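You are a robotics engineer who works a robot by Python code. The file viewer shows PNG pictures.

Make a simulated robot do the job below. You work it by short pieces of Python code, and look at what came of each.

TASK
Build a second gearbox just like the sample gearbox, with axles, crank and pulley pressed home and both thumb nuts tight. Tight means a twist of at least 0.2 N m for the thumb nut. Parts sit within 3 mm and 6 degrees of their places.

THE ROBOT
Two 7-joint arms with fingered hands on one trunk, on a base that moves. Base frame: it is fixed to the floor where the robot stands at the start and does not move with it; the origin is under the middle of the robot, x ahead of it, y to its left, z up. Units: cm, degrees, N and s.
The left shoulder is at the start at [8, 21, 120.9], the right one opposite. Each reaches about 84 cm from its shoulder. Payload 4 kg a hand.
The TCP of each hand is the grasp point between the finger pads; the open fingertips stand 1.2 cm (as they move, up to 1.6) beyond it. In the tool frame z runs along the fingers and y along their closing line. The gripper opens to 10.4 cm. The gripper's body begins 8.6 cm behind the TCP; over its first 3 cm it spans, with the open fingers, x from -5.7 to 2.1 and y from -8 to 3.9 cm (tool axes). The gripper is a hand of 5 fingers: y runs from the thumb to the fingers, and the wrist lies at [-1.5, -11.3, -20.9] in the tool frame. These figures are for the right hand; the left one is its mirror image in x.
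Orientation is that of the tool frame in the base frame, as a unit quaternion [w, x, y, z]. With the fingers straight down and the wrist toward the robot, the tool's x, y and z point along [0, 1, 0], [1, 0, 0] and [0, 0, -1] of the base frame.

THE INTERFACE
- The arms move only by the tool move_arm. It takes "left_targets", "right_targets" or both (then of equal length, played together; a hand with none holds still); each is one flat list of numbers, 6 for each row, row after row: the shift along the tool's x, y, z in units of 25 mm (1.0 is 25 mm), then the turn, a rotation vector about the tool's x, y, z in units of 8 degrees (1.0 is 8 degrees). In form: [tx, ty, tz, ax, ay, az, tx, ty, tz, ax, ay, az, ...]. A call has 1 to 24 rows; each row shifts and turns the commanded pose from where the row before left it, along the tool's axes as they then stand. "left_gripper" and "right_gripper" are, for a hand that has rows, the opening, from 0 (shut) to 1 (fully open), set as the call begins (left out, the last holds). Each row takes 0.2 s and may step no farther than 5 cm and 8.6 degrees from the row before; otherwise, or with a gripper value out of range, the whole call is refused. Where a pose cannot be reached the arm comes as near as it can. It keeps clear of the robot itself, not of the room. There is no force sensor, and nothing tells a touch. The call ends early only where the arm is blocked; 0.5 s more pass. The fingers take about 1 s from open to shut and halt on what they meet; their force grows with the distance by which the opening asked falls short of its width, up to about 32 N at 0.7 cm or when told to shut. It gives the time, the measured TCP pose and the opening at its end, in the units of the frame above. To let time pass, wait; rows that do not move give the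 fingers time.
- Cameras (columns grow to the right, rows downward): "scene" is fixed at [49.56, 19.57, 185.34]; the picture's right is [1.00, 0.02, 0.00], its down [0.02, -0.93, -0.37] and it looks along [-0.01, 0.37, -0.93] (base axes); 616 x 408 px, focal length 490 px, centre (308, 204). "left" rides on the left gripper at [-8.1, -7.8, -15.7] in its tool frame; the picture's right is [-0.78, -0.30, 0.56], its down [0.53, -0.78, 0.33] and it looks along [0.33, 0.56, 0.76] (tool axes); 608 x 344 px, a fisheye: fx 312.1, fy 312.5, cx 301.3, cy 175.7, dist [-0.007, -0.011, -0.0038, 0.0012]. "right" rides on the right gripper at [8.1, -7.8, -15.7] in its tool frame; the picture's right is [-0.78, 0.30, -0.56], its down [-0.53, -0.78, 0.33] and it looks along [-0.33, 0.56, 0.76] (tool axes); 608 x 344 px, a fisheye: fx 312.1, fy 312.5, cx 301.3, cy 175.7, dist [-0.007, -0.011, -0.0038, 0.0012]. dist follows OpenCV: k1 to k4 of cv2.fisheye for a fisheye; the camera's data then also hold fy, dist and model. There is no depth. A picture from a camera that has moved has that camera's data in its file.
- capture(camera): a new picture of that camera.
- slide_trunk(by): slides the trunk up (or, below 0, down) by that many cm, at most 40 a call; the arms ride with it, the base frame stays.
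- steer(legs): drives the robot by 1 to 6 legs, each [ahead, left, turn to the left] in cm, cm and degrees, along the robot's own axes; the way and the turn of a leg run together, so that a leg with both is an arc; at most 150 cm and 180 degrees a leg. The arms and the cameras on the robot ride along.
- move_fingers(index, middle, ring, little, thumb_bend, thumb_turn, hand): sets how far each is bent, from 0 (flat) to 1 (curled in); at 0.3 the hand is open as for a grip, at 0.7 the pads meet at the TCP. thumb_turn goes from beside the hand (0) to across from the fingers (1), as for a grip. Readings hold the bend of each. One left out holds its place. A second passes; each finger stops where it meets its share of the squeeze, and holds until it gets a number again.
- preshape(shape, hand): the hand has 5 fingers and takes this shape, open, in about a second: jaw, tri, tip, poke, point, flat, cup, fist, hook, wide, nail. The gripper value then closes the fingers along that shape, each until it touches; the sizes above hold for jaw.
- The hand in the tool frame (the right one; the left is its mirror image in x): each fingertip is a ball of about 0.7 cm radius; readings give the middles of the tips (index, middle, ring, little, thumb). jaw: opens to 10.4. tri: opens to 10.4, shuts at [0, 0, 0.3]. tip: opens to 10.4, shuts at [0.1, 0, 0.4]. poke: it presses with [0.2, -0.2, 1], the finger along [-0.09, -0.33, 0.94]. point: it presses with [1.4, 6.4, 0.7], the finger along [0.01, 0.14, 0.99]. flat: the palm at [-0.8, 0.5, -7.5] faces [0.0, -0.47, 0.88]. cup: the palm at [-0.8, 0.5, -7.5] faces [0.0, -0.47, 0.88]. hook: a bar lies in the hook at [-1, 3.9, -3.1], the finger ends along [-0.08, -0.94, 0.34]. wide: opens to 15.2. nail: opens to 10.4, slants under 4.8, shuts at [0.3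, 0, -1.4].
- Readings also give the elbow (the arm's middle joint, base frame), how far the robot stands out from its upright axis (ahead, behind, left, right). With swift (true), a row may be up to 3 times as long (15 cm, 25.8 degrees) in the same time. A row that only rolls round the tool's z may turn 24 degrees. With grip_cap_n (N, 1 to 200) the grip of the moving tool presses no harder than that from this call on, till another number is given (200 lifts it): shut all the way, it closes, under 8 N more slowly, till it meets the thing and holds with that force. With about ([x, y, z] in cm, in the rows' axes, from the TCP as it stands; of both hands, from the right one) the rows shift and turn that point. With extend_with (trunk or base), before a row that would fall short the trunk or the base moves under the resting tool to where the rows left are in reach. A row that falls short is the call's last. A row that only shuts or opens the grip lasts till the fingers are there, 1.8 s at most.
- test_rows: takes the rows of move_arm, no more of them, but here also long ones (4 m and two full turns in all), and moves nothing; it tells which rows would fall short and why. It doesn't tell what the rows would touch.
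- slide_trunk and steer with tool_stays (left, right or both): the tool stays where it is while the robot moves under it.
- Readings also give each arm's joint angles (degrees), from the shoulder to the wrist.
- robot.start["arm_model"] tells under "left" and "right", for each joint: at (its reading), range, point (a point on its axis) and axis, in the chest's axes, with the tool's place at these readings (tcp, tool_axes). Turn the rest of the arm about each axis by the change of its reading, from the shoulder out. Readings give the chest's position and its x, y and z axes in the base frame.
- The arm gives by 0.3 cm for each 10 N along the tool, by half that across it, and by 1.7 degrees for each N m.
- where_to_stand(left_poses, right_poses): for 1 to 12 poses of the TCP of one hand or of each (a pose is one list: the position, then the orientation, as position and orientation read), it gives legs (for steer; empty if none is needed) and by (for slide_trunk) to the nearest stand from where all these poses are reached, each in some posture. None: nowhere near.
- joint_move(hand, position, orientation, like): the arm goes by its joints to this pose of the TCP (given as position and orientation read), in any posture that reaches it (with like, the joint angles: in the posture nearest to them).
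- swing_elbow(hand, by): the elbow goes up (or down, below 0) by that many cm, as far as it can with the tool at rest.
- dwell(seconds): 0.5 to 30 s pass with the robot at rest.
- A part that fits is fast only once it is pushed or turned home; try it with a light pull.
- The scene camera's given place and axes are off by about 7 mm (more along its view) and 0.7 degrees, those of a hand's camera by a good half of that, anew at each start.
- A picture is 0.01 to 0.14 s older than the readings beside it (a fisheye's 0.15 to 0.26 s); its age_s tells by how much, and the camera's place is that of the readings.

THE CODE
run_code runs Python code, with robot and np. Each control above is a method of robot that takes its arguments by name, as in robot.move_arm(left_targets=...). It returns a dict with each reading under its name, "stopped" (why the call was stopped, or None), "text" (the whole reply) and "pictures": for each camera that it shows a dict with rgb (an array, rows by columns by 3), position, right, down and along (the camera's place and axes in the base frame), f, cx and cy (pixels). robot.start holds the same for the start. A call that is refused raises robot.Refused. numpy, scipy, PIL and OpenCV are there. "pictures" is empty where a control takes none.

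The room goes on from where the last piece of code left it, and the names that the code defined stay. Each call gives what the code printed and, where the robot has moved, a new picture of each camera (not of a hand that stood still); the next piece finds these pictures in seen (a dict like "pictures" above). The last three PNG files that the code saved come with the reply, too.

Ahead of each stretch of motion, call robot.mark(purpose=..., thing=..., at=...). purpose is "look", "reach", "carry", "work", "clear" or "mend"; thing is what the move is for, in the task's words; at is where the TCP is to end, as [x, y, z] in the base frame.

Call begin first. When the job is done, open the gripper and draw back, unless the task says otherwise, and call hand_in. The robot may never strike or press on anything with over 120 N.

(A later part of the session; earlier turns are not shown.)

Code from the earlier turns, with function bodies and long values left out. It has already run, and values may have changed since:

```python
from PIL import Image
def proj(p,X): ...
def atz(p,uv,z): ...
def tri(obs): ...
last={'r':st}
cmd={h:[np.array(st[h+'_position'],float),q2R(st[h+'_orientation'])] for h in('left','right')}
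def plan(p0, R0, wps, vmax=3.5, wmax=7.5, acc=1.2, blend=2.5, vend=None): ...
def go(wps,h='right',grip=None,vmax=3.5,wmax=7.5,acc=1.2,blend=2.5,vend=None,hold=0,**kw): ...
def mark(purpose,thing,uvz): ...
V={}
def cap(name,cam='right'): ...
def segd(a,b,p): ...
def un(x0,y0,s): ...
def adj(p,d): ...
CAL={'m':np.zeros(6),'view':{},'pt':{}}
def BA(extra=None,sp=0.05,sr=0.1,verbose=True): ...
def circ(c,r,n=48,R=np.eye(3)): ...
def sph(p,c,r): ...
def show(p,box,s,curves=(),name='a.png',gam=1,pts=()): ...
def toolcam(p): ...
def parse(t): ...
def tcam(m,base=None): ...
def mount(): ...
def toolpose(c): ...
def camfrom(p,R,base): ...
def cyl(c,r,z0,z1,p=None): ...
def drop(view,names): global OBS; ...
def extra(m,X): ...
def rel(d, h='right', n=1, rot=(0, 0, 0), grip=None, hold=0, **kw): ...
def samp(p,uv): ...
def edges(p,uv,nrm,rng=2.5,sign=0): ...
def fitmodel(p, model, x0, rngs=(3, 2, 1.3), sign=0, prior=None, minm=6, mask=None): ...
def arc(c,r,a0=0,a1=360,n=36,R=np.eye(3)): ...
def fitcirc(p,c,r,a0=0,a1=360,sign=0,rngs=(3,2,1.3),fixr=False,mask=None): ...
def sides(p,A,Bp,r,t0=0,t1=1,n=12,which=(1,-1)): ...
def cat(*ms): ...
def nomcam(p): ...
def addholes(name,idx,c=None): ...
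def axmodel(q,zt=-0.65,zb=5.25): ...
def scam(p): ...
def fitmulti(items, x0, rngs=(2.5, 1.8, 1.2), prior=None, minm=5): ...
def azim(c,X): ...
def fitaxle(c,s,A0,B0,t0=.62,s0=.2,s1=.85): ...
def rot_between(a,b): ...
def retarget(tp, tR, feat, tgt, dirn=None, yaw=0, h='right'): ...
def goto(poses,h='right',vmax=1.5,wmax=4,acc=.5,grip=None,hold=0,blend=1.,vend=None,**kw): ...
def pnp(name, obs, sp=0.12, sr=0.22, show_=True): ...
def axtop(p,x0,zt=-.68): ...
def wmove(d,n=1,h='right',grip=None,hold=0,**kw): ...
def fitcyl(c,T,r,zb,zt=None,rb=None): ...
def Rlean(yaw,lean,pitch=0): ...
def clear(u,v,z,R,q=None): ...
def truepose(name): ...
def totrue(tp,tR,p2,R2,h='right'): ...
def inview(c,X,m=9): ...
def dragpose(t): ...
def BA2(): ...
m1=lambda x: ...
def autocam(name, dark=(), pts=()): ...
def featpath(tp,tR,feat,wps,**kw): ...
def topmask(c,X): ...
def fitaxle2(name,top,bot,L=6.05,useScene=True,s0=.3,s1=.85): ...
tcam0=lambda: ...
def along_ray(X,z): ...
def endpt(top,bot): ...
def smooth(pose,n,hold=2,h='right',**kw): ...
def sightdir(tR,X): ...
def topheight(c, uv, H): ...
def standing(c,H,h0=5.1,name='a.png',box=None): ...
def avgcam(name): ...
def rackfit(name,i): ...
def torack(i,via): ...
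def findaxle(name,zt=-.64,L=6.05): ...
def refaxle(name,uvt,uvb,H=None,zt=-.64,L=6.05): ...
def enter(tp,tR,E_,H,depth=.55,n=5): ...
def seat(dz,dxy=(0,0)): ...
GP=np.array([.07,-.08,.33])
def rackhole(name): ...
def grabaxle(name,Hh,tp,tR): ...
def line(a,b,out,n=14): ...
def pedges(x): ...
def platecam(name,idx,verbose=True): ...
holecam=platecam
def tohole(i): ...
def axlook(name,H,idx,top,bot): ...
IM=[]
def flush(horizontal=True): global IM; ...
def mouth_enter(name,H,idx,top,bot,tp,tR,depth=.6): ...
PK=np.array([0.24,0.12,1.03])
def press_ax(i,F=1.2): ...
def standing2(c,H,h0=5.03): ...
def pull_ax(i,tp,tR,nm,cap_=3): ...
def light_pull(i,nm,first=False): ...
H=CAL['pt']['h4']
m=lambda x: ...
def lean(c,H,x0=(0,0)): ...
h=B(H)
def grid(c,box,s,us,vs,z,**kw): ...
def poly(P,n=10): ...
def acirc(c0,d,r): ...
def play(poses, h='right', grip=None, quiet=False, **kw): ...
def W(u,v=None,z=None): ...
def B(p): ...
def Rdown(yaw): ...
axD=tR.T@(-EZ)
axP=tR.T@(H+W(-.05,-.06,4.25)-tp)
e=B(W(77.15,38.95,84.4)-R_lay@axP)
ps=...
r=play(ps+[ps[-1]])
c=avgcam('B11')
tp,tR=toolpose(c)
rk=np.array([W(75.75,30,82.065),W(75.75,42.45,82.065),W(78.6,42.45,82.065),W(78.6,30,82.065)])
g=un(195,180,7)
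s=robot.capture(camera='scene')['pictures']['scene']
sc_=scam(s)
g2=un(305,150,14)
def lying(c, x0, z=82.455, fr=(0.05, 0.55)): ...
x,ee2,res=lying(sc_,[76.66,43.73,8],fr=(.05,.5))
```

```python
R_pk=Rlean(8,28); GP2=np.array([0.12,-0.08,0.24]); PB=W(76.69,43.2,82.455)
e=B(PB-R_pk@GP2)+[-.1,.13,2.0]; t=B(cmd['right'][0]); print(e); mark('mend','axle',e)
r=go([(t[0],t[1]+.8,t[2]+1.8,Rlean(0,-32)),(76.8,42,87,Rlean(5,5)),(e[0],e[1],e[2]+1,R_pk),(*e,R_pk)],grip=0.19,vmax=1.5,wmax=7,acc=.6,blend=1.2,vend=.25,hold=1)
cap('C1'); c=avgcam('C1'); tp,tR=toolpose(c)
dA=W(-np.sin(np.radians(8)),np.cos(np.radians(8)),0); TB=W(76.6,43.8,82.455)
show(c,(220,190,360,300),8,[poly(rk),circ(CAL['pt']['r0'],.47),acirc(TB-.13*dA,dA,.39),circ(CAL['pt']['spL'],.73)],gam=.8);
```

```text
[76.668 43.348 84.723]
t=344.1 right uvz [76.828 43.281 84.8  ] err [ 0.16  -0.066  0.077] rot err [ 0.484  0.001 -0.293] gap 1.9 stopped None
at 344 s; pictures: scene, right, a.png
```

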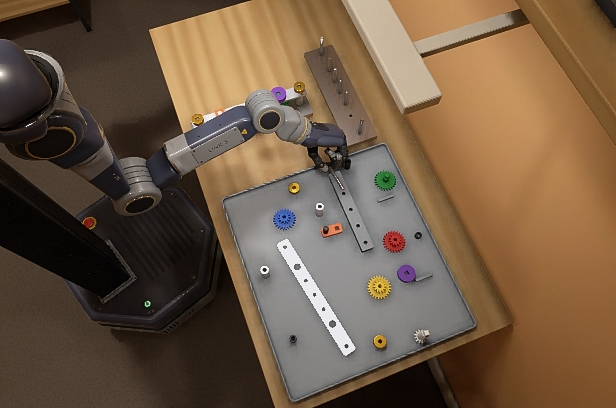

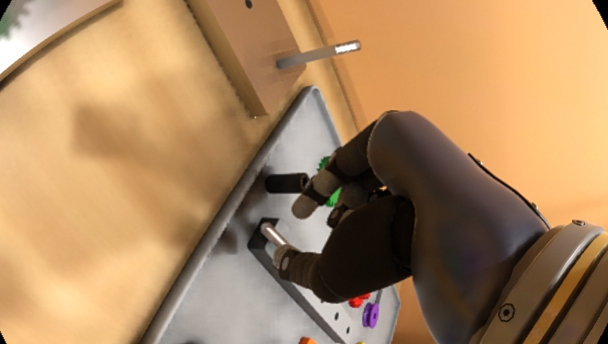

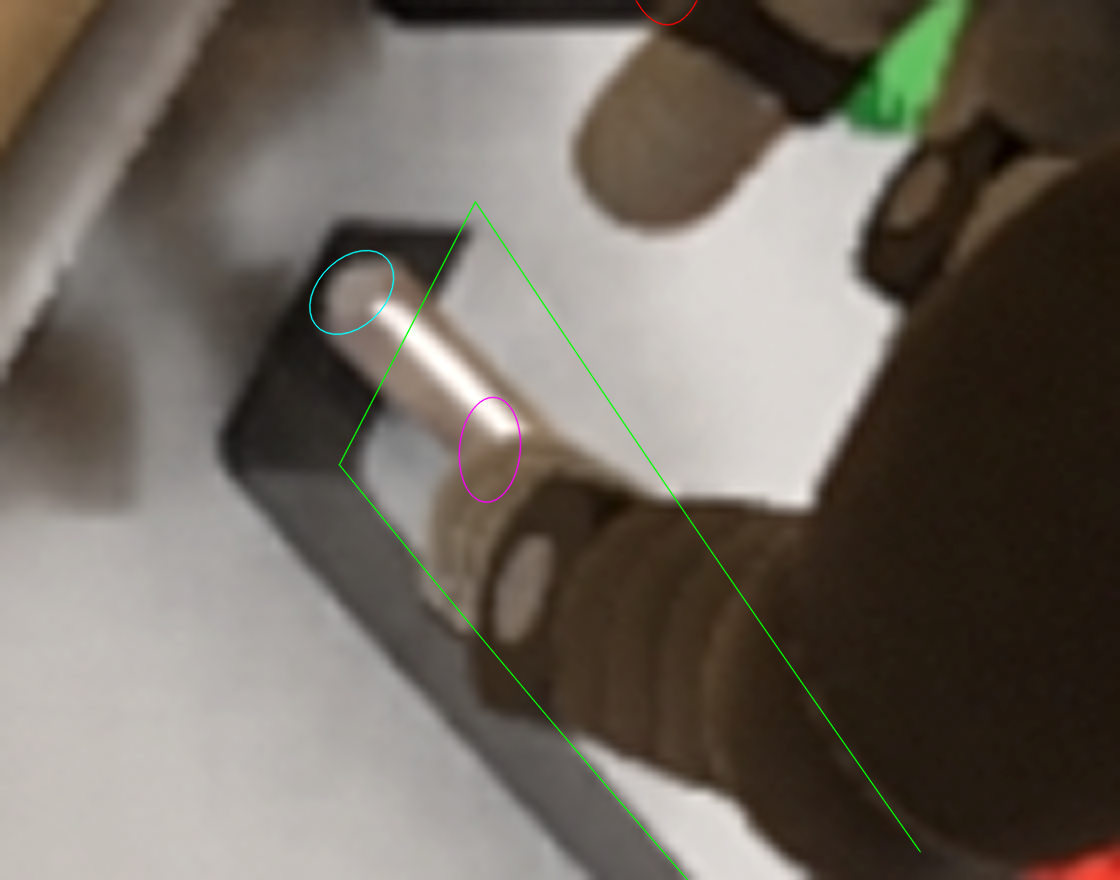

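```python
g=un(220,190,8); Bc=atz(c,g(364,299),82.455); print('chamfer centre',B(Bc),'rack corners',B(atz(c,g(358,462),82.065)),B(atz(c,g(462,238),82.065)))
PB=Bc-.47*dA; print(B(PB))
pz=retarget(tp,tR,GP2,PB); mark('mend','axle',B(pz[0])); smooth(pz,5,hold=1)
cap('C2'); c=avgcam('C2'); tp,tR=toolpose(c); print(last['r']['right_fingertips'])
q=tcam(CAL['m'],V['C2']); dT=tR.T@dA
show(q,(240,190,340,275),10,[acirc(GP2+.47*dT,dT,.39),acirc(GP2,dT,.39),acirc(GP2-2*dT,dT,.39)],gam=.7);
```

```text
chamfer centre [76.68  43.5   82.455] rack corners [75.913 42.257 82.065] [78.238 42.38  82.065]
[76.746 43.034 82.455]
t=345.5 right uvz [76.85  43.122 82.7  ] err [ 0.135 -0.025  0.021] rot err [ 0.306  0.003 -0.359] gap 1.9 stopped None
[[-0.04, 1.63, 0.37], [-0.82, -0.42, -4.65], [-2.51, -0.85, -5.57], [-3.63, -0.8, -6.12], [0.07, -1.78, 0.29]]
at 346 s; pictures: scene, right, a.png
```

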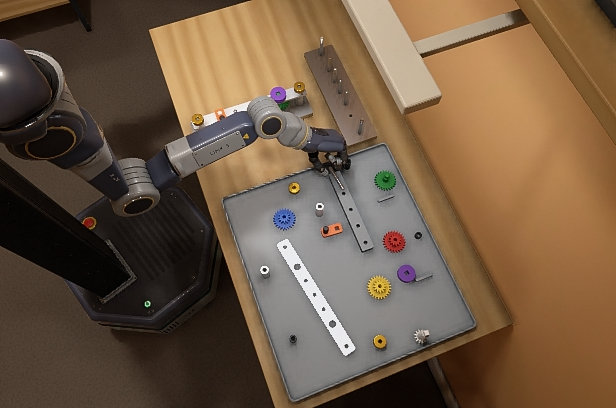

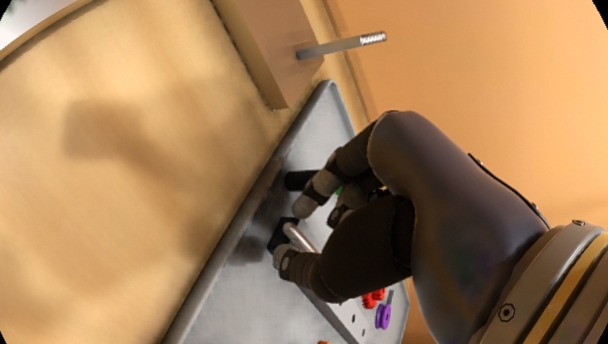

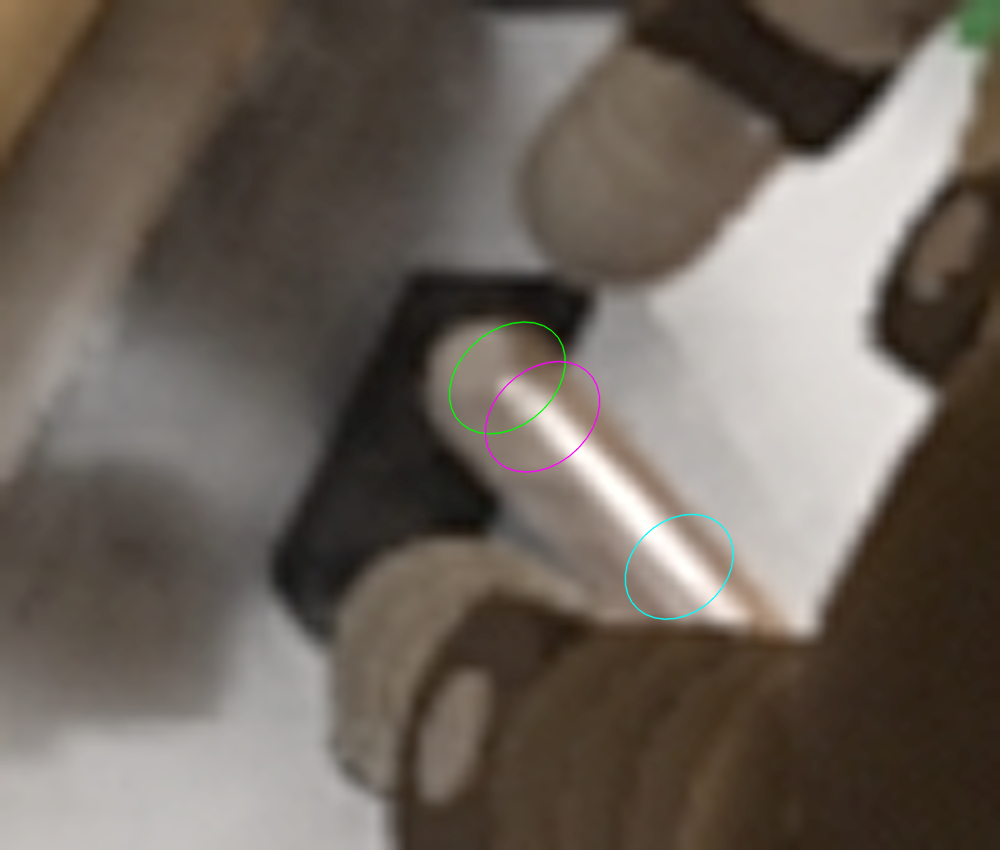

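```python
mark('mend','axle',B(cmd['right'][0])+[0,0,.5]); r=wmove((-.05,.08,-.08),1,quiet=True); r=wmove((0,0,0),1,grip=0,grip_cap_n=4,hold=1); print(r['right_fingertips'][0],r['right_fingertips'][4])
cap('C3'); q3=tcam(CAL['m'],V['C3'])
r=wmove((0,0,.7),3,hold=1); print(r['right_fingertips'][0],r['right_fingertips'][4]); cap('C4'); q4=tcam(CAL['m'],V['C4'])
s=robot.capture(camera='scene')['pictures']['scene']; sc_=scam(s)
Image.fromarray(np.hstack([show(qq,(260,200,330,270),7,[acirc(GP2+.47*dT,dT,.39)],gam=.7,name=None) for qq in (q3,q4)]+[show(sc_,(315,150,364,199),10,gam=.7,name=None)])).save('a.png')
```

```text
t=348.1 right uvz [76.749 43.033 82.66 ] err [ 0.084 -0.193  0.061] rot err [ 0.484  0.001 -0.293] gap 0.1 stopped None
[0.17, 0.68, 0.55] [0.03, -1.08, 0.32]
t=348.9 right uvz [76.836 42.955 83.29 ] err [ 0.171 -0.272 -0.009] rot err [ 0.484  0.001 -0.293] gap 0.09 stopped None
[0.17, 0.68, 0.55] [0.03, -1.08, 0.32]
at 349 s; pictures: scene, right, a.png
```

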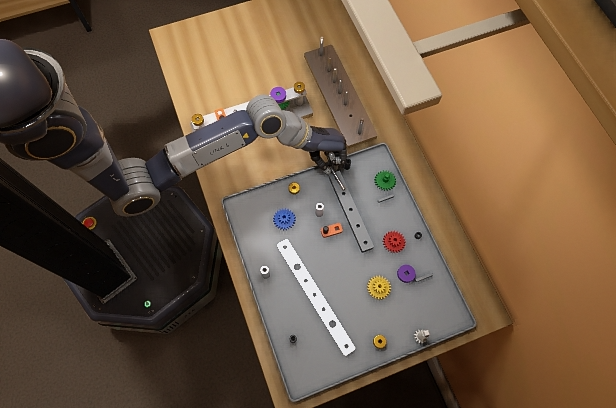

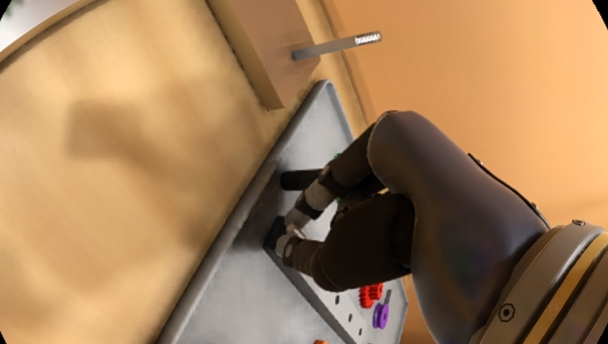

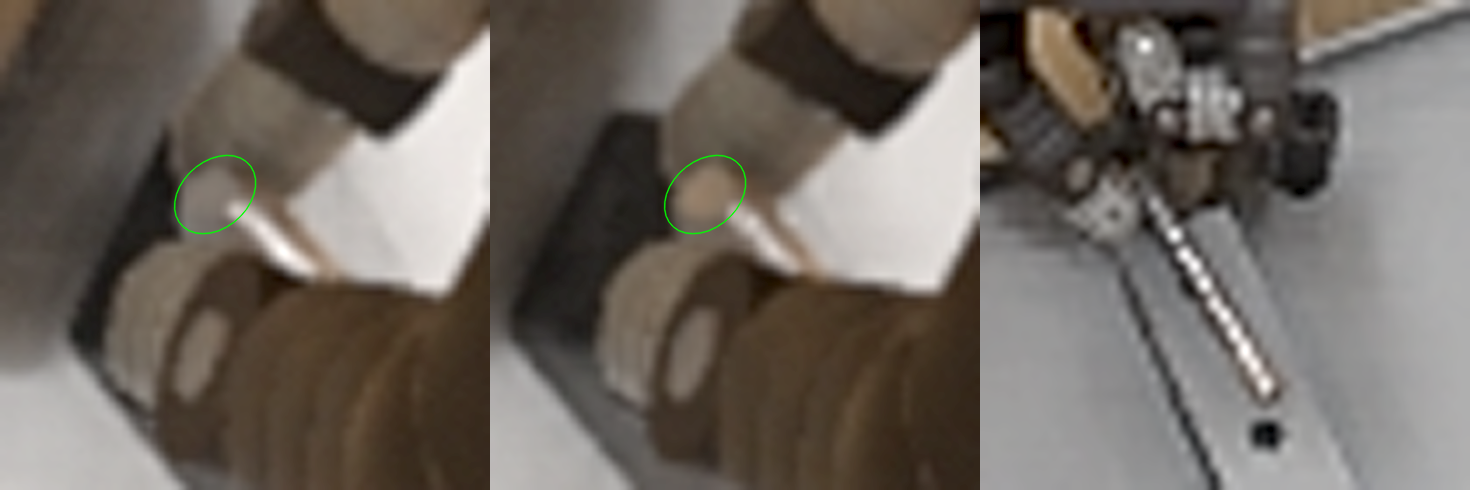

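```python
c=avgcam('C4'); tp,tR=toolpose(c); print(B(tp+tR@GP2))
def flip_pose(Av,Az,phi,th,yaw,u=77.1):
    R=Rlean(yaw,phi); dirn=Rdown(yaw)@np.array([-np.sin(np.radians(th)),0,np.cos(np.radians(th))])
    pin=W(u,Av,Az)-5.7*dirn; return pin,R
wp=[flip_pose(39.5,83.6,10,72,6,77.4),flip_pose(42.5,83.3,-15,47,2),flip_pose(43.5,82.6,-25,37,0),flip_pose(43.2,81.4,-25,37,0),flip_pose(42.65,81.35,-25,37,0)]
ps=featpath(tp,tR,GP2,wp,vmax=1.3,wmax=7,acc=.5,blend=.5,vend=.4)
for a in np.linspace(0,1,11)[1:]:
    b=(1-np.cos(np.pi*a))/2*.5+a*.5
    pin,R=flip_pose(42.65+.05*b,81.35,-25*(1-b),37*(1-b),0); ps.append(totrue(tp,tR,pin-R@GP2,R))
print(len(ps))
for p,R in ps: print(B(p).round(2),'%.0f'%np.degrees(np.arcsin(-B(R[:,2])[1])),end=' | ')
assert min(p[2] for p,R in ps)>83.2
mark('mend','axle',B(ps[-1][0])); r=play(ps+[ps[-1]]); print(r['right_fingertips'][0],r['right_fingertips'][4])
cap('C5'); c=avgcam('C5'); tp,tR=toolpose(c)
show(c,(225,195,335,285),9,[poly(rk),circ(tp+tR@(GP2-[0,0,.47]),.39),circ(tp+tR@(GP2+[0,0,5.6]),.39)],gam=.8);
```

```text
[76.786 42.943 83.009]
22
[76.67 43.41 83.52] 26 | [76.68 43.85 84.07] 22 | [76.69 44.52 84.91] 16 | [76.71 45.15 85.67] 10 | [76.74 45.58 86.13] 3 | [76.77 46.   86.57] -3 | [76.79 46.42 87.01] -9 | [76.83 46.79 87.36] -15 | [76.91 46.95 87.34] -22 | [76.96 46.87 86.72] -25 | [76.96 46.52 86.11] -25 | [76.96 46.16 86.07] -25 | [76.96 45.98 86.21] -23 | [76.96 45.73 86.39] -21 | [76.96 45.41 86.6 ] -18 | [76.97 45.03 86.8 ] -15 | [76.97 44.61 86.98] -12 | [76.97 44.18 87.12] -9 | [76.97 43.77 87.22] -6 | [76.98 43.4  87.28] -3 | [76.98 43.1  87.31] -1 | [76.98 42.88 87.32] 0 | t=353.6 right uvz [77.021 42.664 87.36 ] err [ 0.042 -0.215  0.045] rot err [ 0.064 -0.045 -0.407] gap 0.02 stopped None
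[0.17, 0.68, 0.55] [0.06, -1.11, 0.41]
at 354 s; pictures: scene, right, a.png
```

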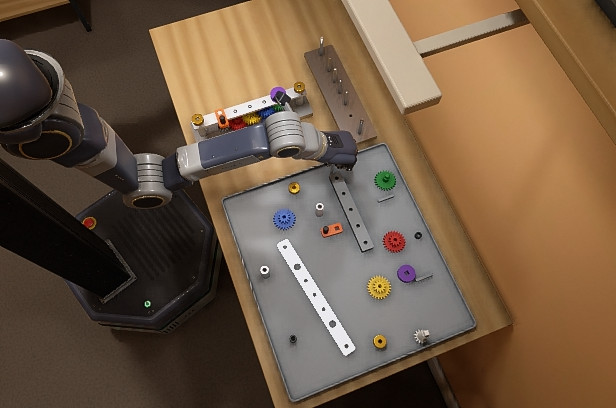

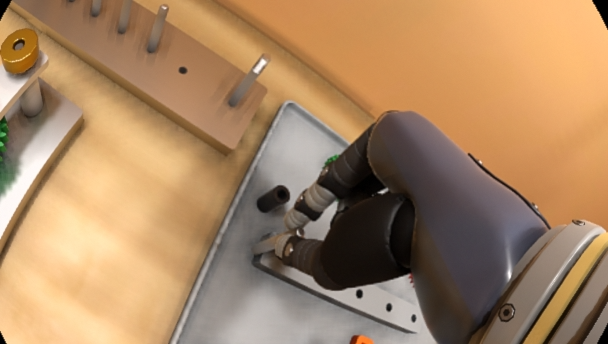

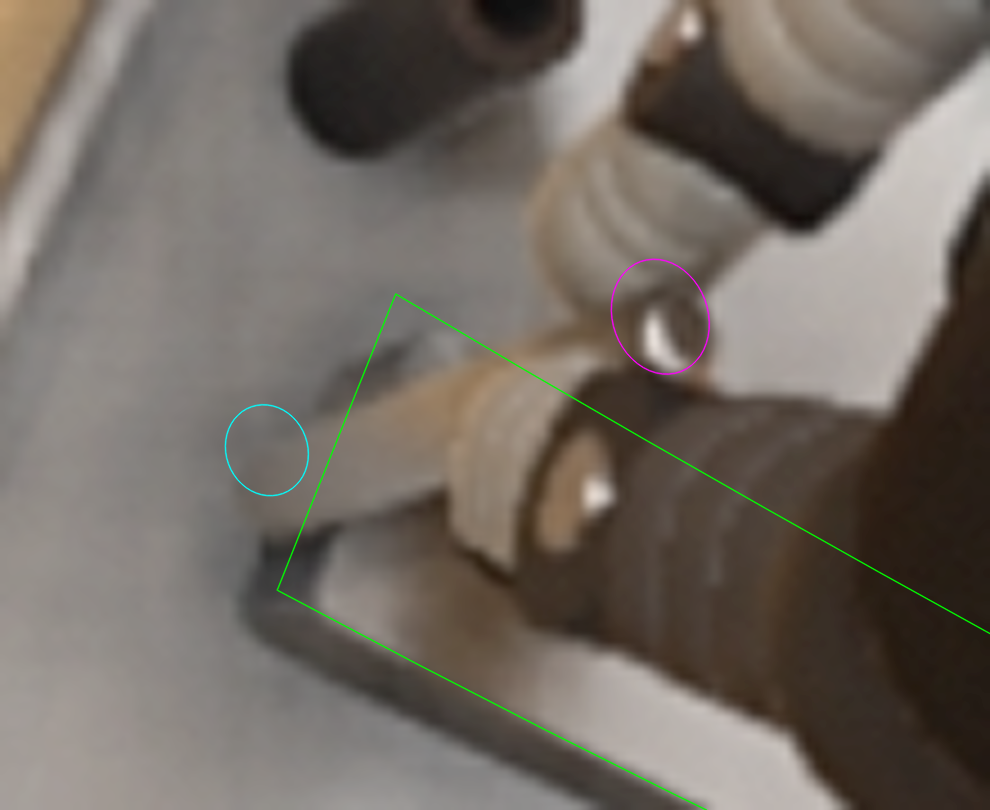

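```python
t=B(cmd['right'][0]); e=(h[0]+.3,h[1]+.1,81.8+5.95+1.6); mark('carry','axle',e)
ps=plan(*cmd['right'],[(W(t[0],t[1]+.4,t[2]+2.2),Rdown(0)),(W(79.5,48.5,92),Rdown(0)),(W(84.5,55.2,92),Rdown(0)),(W(e[0],e[1],e[2]+1.2),Rdown(0)),(W(*e),Rdown(0))],2.5,7,.8,1.5,vend=.25)
print([tuple(B(p).round(1)) for p,R in ps][::2])
r=play(ps+[ps[-1]]); print(r['right_fingertips'][0],r['right_fingertips'][4])
cap('C6'); c=holecam('C6',[4]); tp,tR=toolpose(c); print(B(tp-H))
show(c,(230,205,330,275),10,[circ(H,.4)],gam=.8);
```

```text
[(np.float64(77.0), np.float64(43.0), np.float64(87.8)), (np.float64(77.6), np.float64(44.6), np.float64(90.2)), (np.float64(79.6), np.float64(48.6), np.float64(91.9)), (np.float64(82.4), np.float64(52.4), np.float64(92.0)), (np.float64(85.6), np.float64(55.3), np.float64(91.4)), (np.float64(87.2), np.float64(55.5), np.float64(89.6))]
t=356.3 right uvz [87.307 55.204 89.42 ] err [ 0.11  -0.297  0.07 ] rot err [ 0.159 -0.031 -0.079] gap 0.02 stopped None
[0.17, 0.68, 0.55] [-0.07, -1.13, 0.27]
platecam C6 [ 0.136 -0.057 -0.154  0.005  0.027  0.085] med 0.09
[ 0.403 -0.183  7.78 ]
at 356 s; pictures: scene, right, a.png
```

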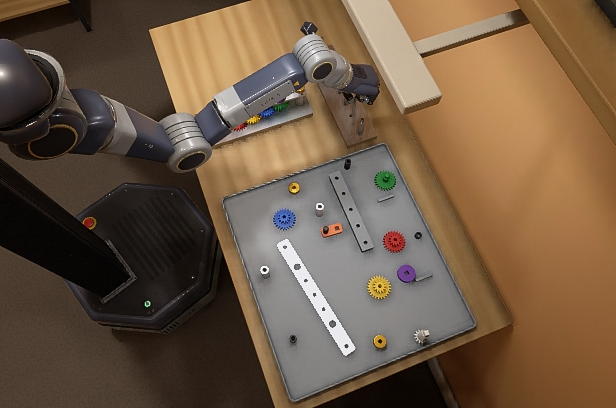

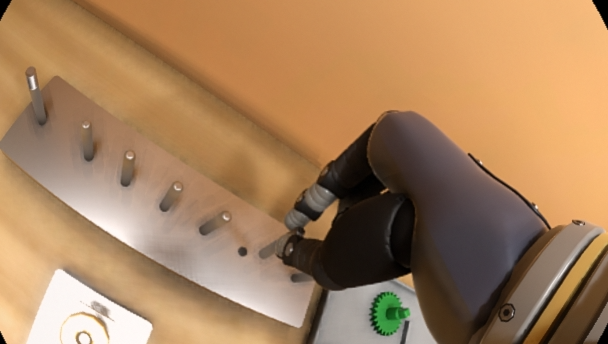

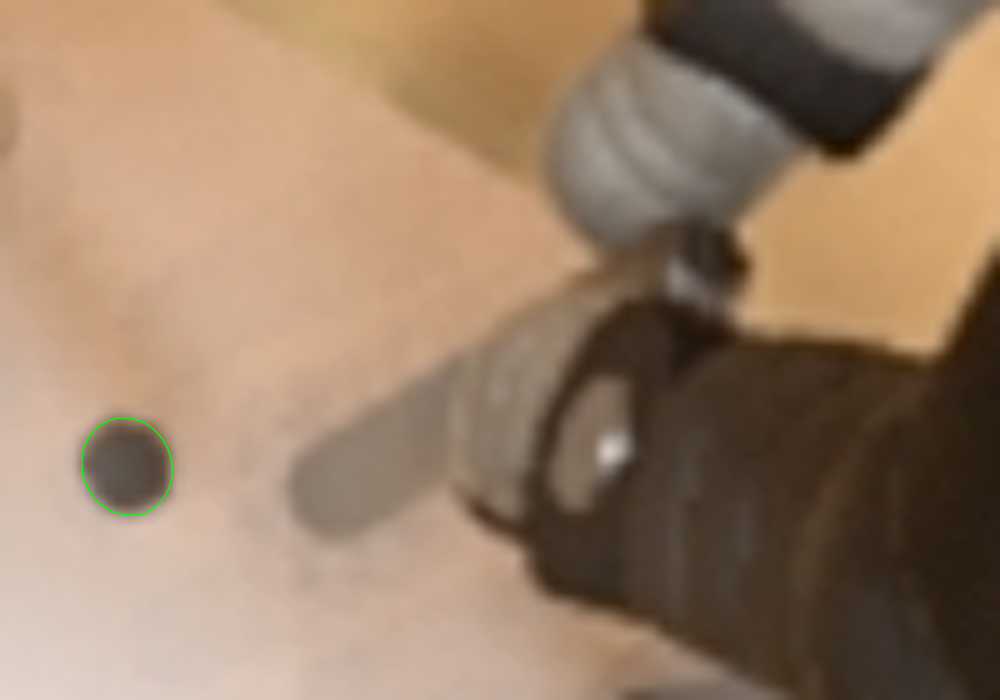

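```python
f=un(230,205,10); top,bot=refaxle('C6',f(693,278),f(338,488),H,zt=-.15,L=6.02)
E_=endpt(top,bot); d=B(tR@(bot-top)); print('tilt',np.degrees(d[:2]/-d[2]),B(tp+tR@E_-H))
```

```text
top [-0.035 -0.133 -0.15 ] bot [-0.824 -0.383  5.87 ] res 0.10
tilt [-2.409 -7.268] [ 0.011 -0.999  1.778]
at 356 s; pictures: b.png
```

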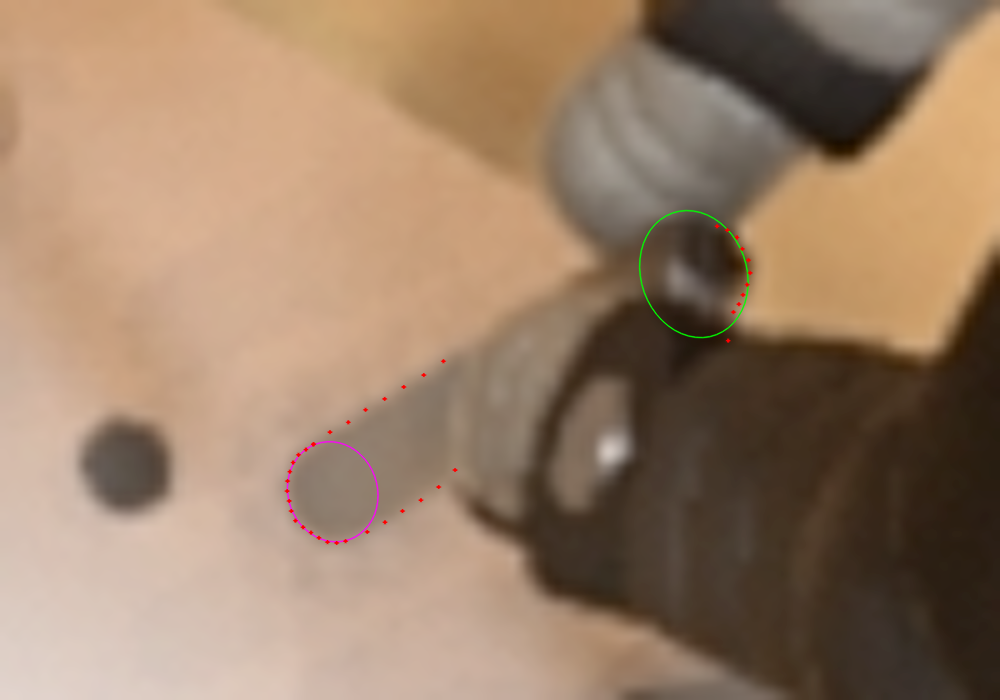

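```python
pz=retarget(tp,tR,E_,H+[0,0,.7],bot-top); mark('carry','axle',B(pz[0])); print(B(pz[0])); smooth(pz,6,hold=1)
cap('C7'); c=holecam('C7',[]); tp,tR=toolpose(c)
q=tcam(CAL['m'],V['C7']); top,bot=refaxle('C7',proj(q,top)[0],proj(q,bot)[0],H,zt=-.15,L=6.02)
E_=endpt(top,bot); d=B(tR@(bot-top)); print('tilt',np.degrees(d[:2]/-d[2]),B(tp+tR@E_-H))
```

```text
[86.933 55.733 88.337]
t=357.8 right uvz [87.167 55.552 88.34 ] err [ 0.234 -0.181  0.003] rot err [-0.021 -0.072 -0.448] gap 0.02 stopped None
platecam C7 [-0.01   0.075 -0.006 -0.129  0.043  0.031] med 0.11
top [-0.049 -0.134 -0.15 ] bot [-0.887 -0.39   5.87 ] res 0.12
tilt [-0.098 -0.766] [-0.004 -0.09   0.405]
at 358 s; pictures: scene, right, b.png
```

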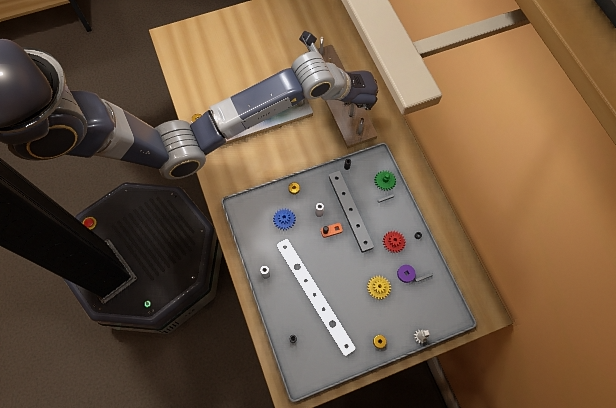

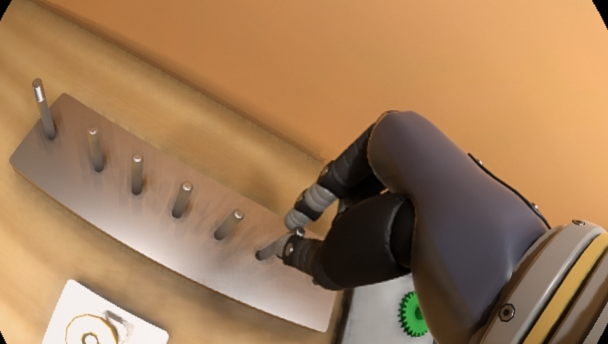

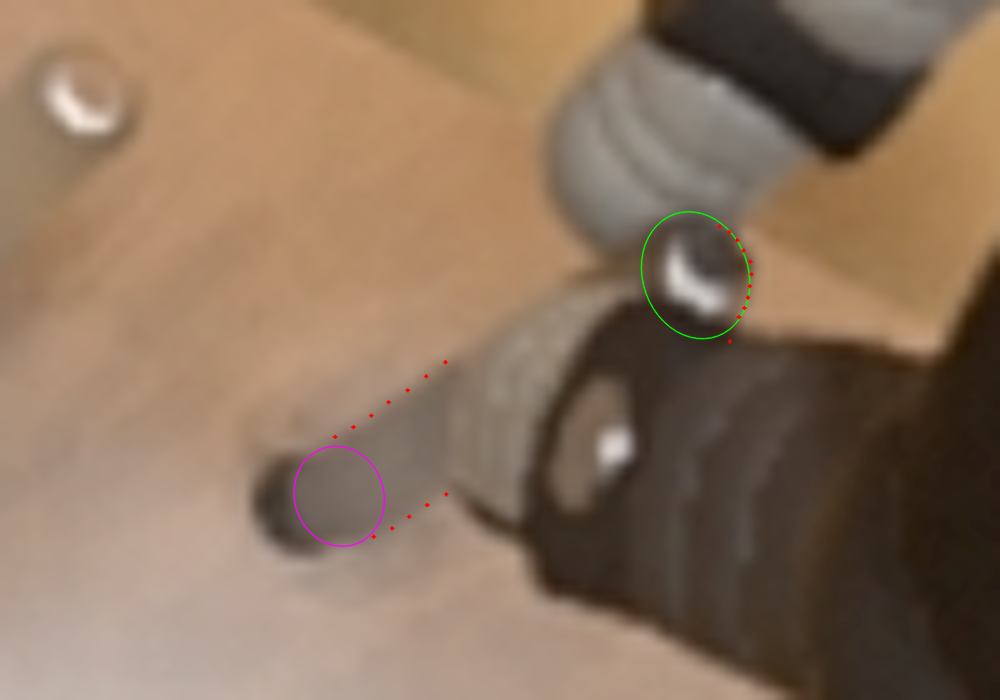

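```python
out=mouth_enter('C8',H,[],top,bot,tp,tR,depth=.7); flush()
```

```text
end-hole [0.046 0.064 0.177] along sight [0.111 0.015] tilt [ 0.013 -0.799]
t=360.0 right uvz [86.98  55.541 87.13 ] err [ 0.108 -0.233 -0.025] rot err [ 0.005  0.078 -0.278] gap 0.02 stopped None
[0.17, 0.68, 0.55] [0.11, -1.1, 0.27]
end-hole [-0.008  0.01  -0.636] along sight [-0.243  0.185] tilt [ 0.001 -0.62 ]
at 360 s; pictures: scene, right, a.png
```

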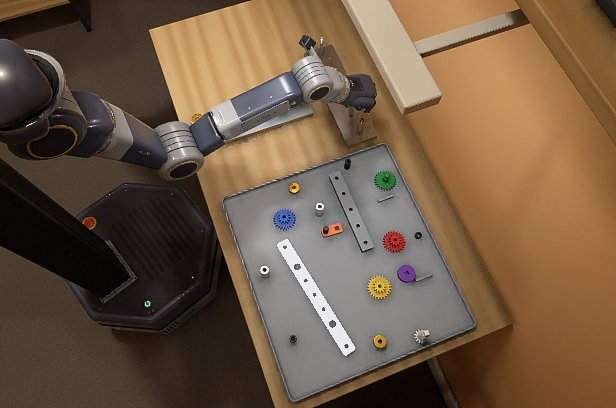

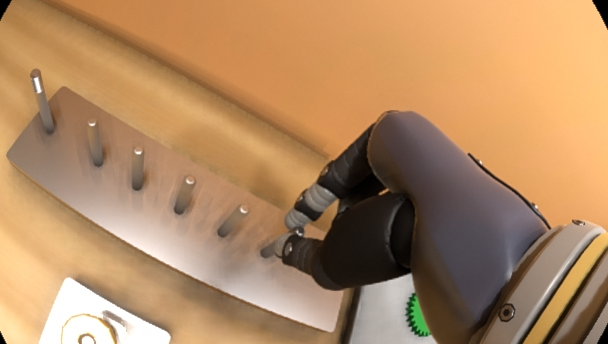

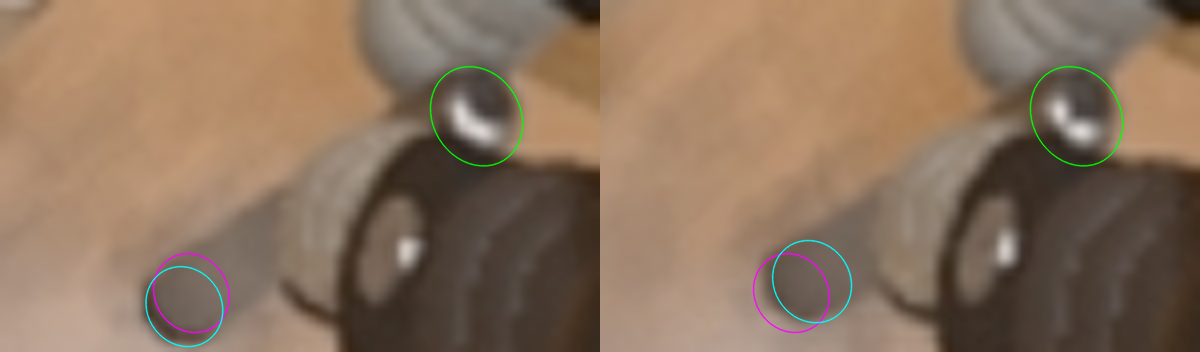

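```python
seat(.62,(0,-.06))
t=B(cmd['right'][0]); mark('reach','axle',(h[0]-.15,h[1]-.05,88.3)); go([(t[0],t[1],88.2),(h[0]-.15,h[1]-.05,89.4,0)],blend=.8,quiet=True)
r=robot.preshape(shape='poke',hand='right'); last['r']=r
r=go([(h[0]-.15,h[1]-.05,88.3,0)],vmax=.3,hold=2); print(r['right_fingertips'][0])
cap('C9'); c=holecam('C9',[]); tp,tR=toolpose(c); off=tp+tR@PK-H-[0,0,5.2]; print('tip-top',B(off)); x,ee,res=lean(c,H); print(x,res)
show(c,(240,200,320,265),10,[circ(H+[0,0,5.08],.39),sph(c,tp+tR@(PK-[0,0,.7]),.65)],gam=.7,pts=ee);
```

```text
t=361.2 right uvz [87.111 55.466 86.68 ] err [ 0.24  -0.247  0.145] rot err [-0.021 -0.072 -0.448] gap 0.02 stopped None
t=367.3 right uvz [87.052 55.134 88.49 ] err [ 0.306 -0.217  0.19 ] rot err [ 0.539  0.225 -0.397] gap 0.01 stopped None
[0.2, -0.08, 0.26]
platecam C9 [-0.033  0.051  0.022 -0.173  0.019  0.06 ] med 0.11
tip-top [ 0.139 -0.025  0.421]
[ 0.04  -0.002 -0.016] 0.12736388551662892
at 367 s; pictures: scene, right, a.png
```

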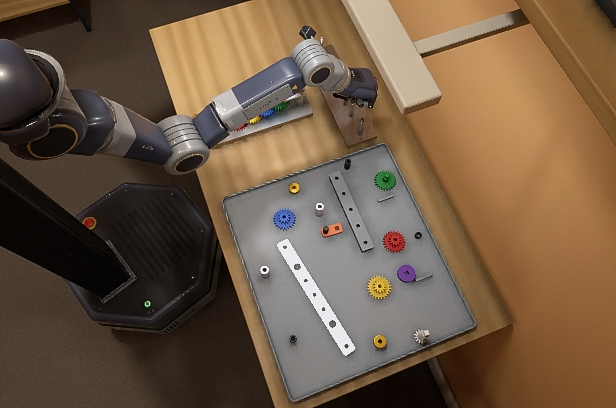

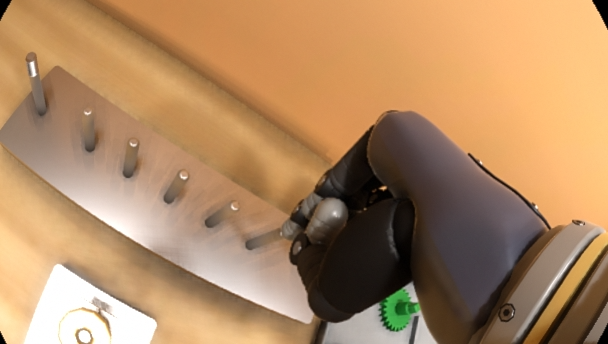

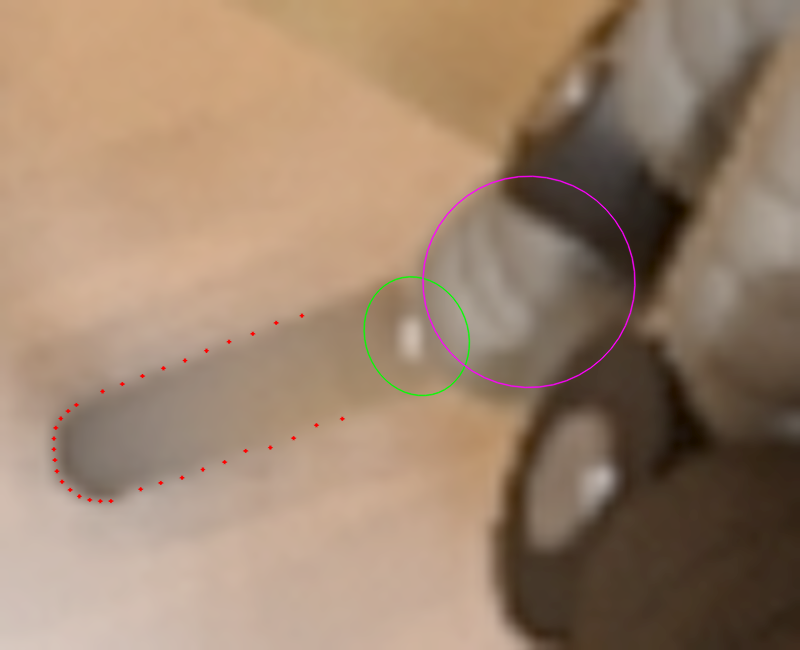

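```python
p0=cmd['right'][0]; mark('work','axle',B(p0)+[0,-.03,-1.65])
r=play([(p0+W(0,-.03*a,-b),cmd['right'][1]) for a,b in ((.7,.1),(1,.35),(1,.7),(1,1.1),(1,1.45),(1,1.65),(1,1.65))]); print(r['right_fingertips'][0])
cap('C10'); c=holecam('C10',[]); tp,tR=toolpose(c); print('  pressed: tcp',B(tp-H)); x,ee,res=lean(c,H); print(x,res)
show(c,(240,200,320,265),8,[circ(H+[0,0,5.08],.39),sph(c,H+[0,0,5.8],.65)],gam=.7,pts=ee);
```

```text
t=368.9 right uvz [87.22  55.121 87.7  ] err [ 0.473 -0.201  1.05 ] rot err [ 0.099 -0.762 -0.651] gap 0.01 stopped None
[0.32, -0.33, 0.21]
platecam C10 [-0.04   0.043  0.026 -0.095 -0.     0.007] med 0.10
  pressed: tcp [ 0.212 -0.298  5.827]
[-0.091 -0.036  0.011] 0.09282676249875657
at 369 s; pictures: scene, right, a.png
```

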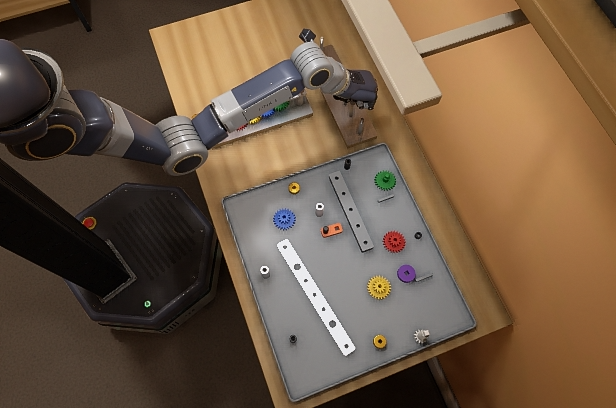

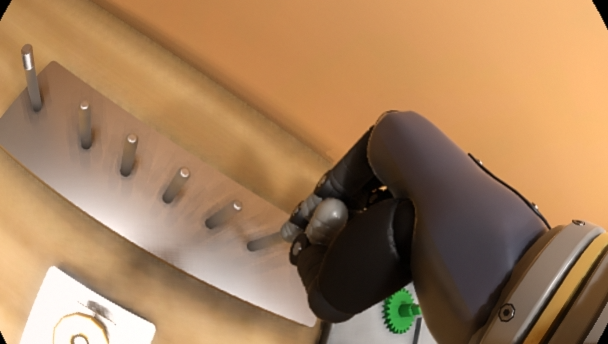

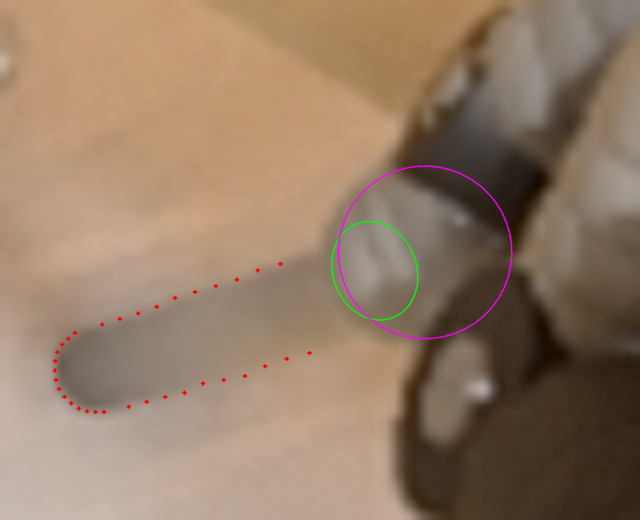

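```python
mark('clear','axle',(h[0],h[1],89.4)); t=B(cmd['right'][0]); go([(t[0],t[1],88.3,0),(h[0],h[1],89.4,0)],vmax=1,blend=.8,quiet=True)
r=robot.preshape(shape='tip',hand='right'); last['r']=r; nm='C11'
mark('reach','axle',(h[0],h[1],86.3)); r=go([(h[0]-.1,h[1]+.15,88.0,0)],grip=0.19,vmax=.4,quiet=True); r=go([(h[0]-.1,h[1]+.15,86.3,0)],vmax=.6,hold=1)
cap(nm+'o'); c=holecam(nm+'o',[],False); tp,tR=toolpose(c); X=tR.T@(H+[0,0,4.3]-tp); print('axle in tool',X,standing2(c,H))
mark('work','axle',B(cmd['right'][0])+[0,0,.6])
d=np.r_[X[:2]-GP[:2],0]
r=play([(cmd['right'][0]+.6*cmd['right'][1]@d*(np.linalg.norm(d)>.14),cmd['right'][1])]*2,grip=0,grip_cap_n=1.5,quiet=True); r=wmove((0,0,0),1,quiet=True)
cap(nm+'a'); c2=holecam(nm+'a',[],False)
r=wmove((0,0,.6),4,hold=1); cap(nm+'b'); c3=holecam(nm+'b',[],False)
print(B(toolpose(c2)[0]-H),B(toolpose(c3)[0]-H),lean(c2,H)[0],lean(c3,H)[0])
IM.extend([show(cc,(240,200,325,265),7,[circ(H+[0,0,5.08],.39),circ(H,.4)],gam=.7,name=None) for cc in (c2,c3)]); flush()
```

```text
t=373.3 right uvz [87.116 55.184 86.24 ] err [ 0.319 -0.367 -0.06 ] rot err [ 0.095  0.064 -0.397] gap 1.79 stopped None
axle in tool [ 0.174 -0.11   0.204] (array([ 5.001, -0.025]), 16, np.float64(0.08630927422642468), np.float64(156.00819738414327))
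t=375.8 right uvz [87.077 55.275 86.75 ] err [ 0.28  -0.276 -0.15 ] rot err [ 0.     0.    -0.557] gap 0.0 stopped None
[ 0.227 -0.172  4.601] [ 0.158 -0.165  4.87 ] [-0.055 -0.01  -0.011] [-0.073  0.    -0.023]
at 376 s; pictures: scene, right, a.png
```

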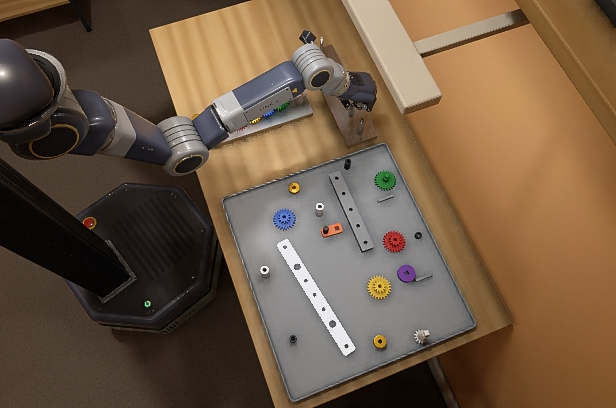

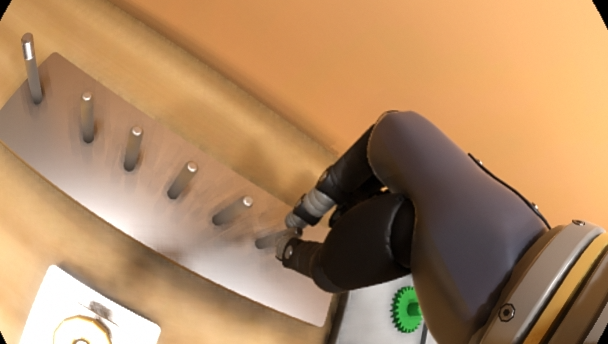

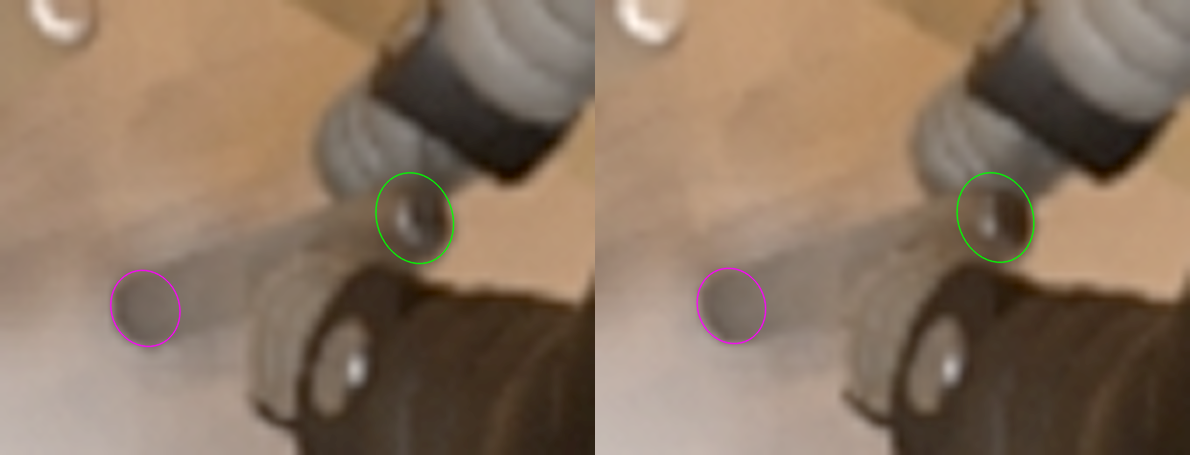

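```python
mark('work','axle',B(cmd['right'][0])+[0,0,.4]); r=wmove((0,0,.4),3,hold=1); cap('C12'); c3=holecam('C12',[],False)
print(B(toolpose(c3)[0]-H),lean(c3,H)[0])
show(c3,(240,200,325,265),7,[circ(H+[0,0,5.08],.39),circ(H,.4)],gam=.7);
```

```text
t=376.7 right uvz [87.099 55.277 87.14 ] err [ 0.303 -0.274 -0.16 ] rot err [ 0.     0.    -0.557] gap 0.0 stopped None
[ 0.159 -0.159  5.234] [-0.065 -0.016 -0.003]
at 377 s; pictures: scene, right, a.png
```

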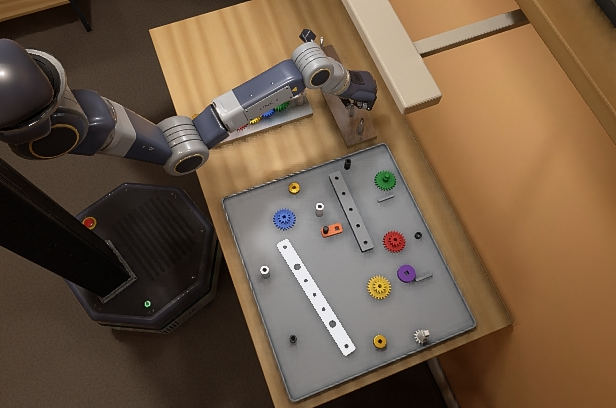

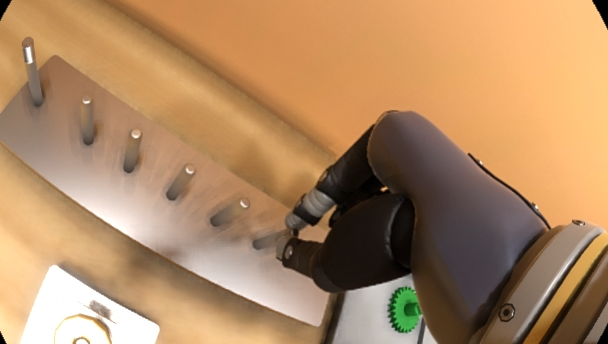

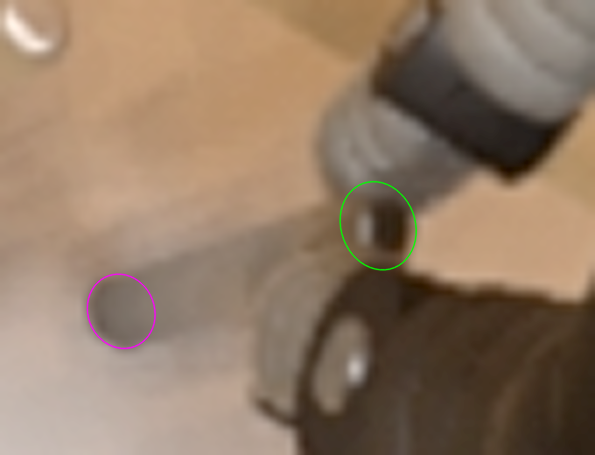

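```python
def light_pull(i,nm):
    H=CAL['pt']['h%d'%i]; h=B(H); t=B(cmd['right'][0])
    mark('reach','axle',(h[0],h[1],86.3)); r=wmove((0,0,0),1,grip=0.19,quiet=True)
    r=go([(h[0]-.15,h[1]-1.3*np.sign(h[1]-t[1]),86.7,0),(h[0]-.15,h[1]+.25,86.45,0)],vmax=1,acc=.4,vend=.2,quiet=True)
    cap(nm+'o'); c=holecam(nm+'o',[],False); tp,tR=toolpose(c); X=tR.T@(H+[0,0,4.3]-tp); print(i,'axle in tool',X)
    d=np.r_[X[:2]-GP[:2],0]
    if np.linalg.norm(d)>.5: print('abort'); return False
    mark('work','axle',B(cmd['right'][0])+[0,0,.6])
    r=play([(cmd['right'][0]+.6*cmd['right'][1]@d*(np.linalg.norm(d)>.14),cmd['right'][1])]*2,grip=0,grip_cap_n=1.5,quiet=True)
    cap(nm+'a'); c2=holecam(nm+'a',[],False)
    r=wmove((0,0,.6),4,hold=1); cap(nm+'b'); c3=holecam(nm+'b',[],False)
    print(B(toolpose(c2)[0]-H),B(toolpose(c3)[0]-H),lean(c2,H)[0],lean(c3,H)[0])
    IM.extend([show(cc,(240,200,325,265),6,[circ(H+[0,0,5.08],.39),circ(H,.4)],gam=.7,name=None) for cc in (c2,c3)]); return True
light_pull(3,'D3') and light_pull(2,'D2')
Image.fromarray(np.vstack([np.hstack(IM[0:2]),np.hstack(IM[2:4])]) if len(IM)==4 else np.hstack(IM)).save('a.png'); IM.clear()
```

```text
3 axle in tool [-0.047  0.01   0.295]
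t=382.8 right uvz [86.998 59.136 87.12 ] err [ 0.219 -0.045  0.07 ] rot err [ 0.095  0.064 -0.651] gap 0.31 stopped None
[ 0.059 -0.027  4.603] [0.058 0.063 5.223] [-0.025 -0.01   0.016] [-0.033 -0.006 -0.012]
2 axle in tool [ 0.077 -0.101  0.435]
t=388.3 right uvz [86.971 62.674 86.9  ] err [ 0.268 -0.179 -0.15 ] rot err [ 0.095  0.064 -0.651] gap 0.14 stopped None
[0.114 0.137 4.697] [0.076 0.111 5.063] [-0.053 -0.015  0.005] [-0.042 -0.006 -0.017]
at 388 s; pictures: scene, right, a.png
```

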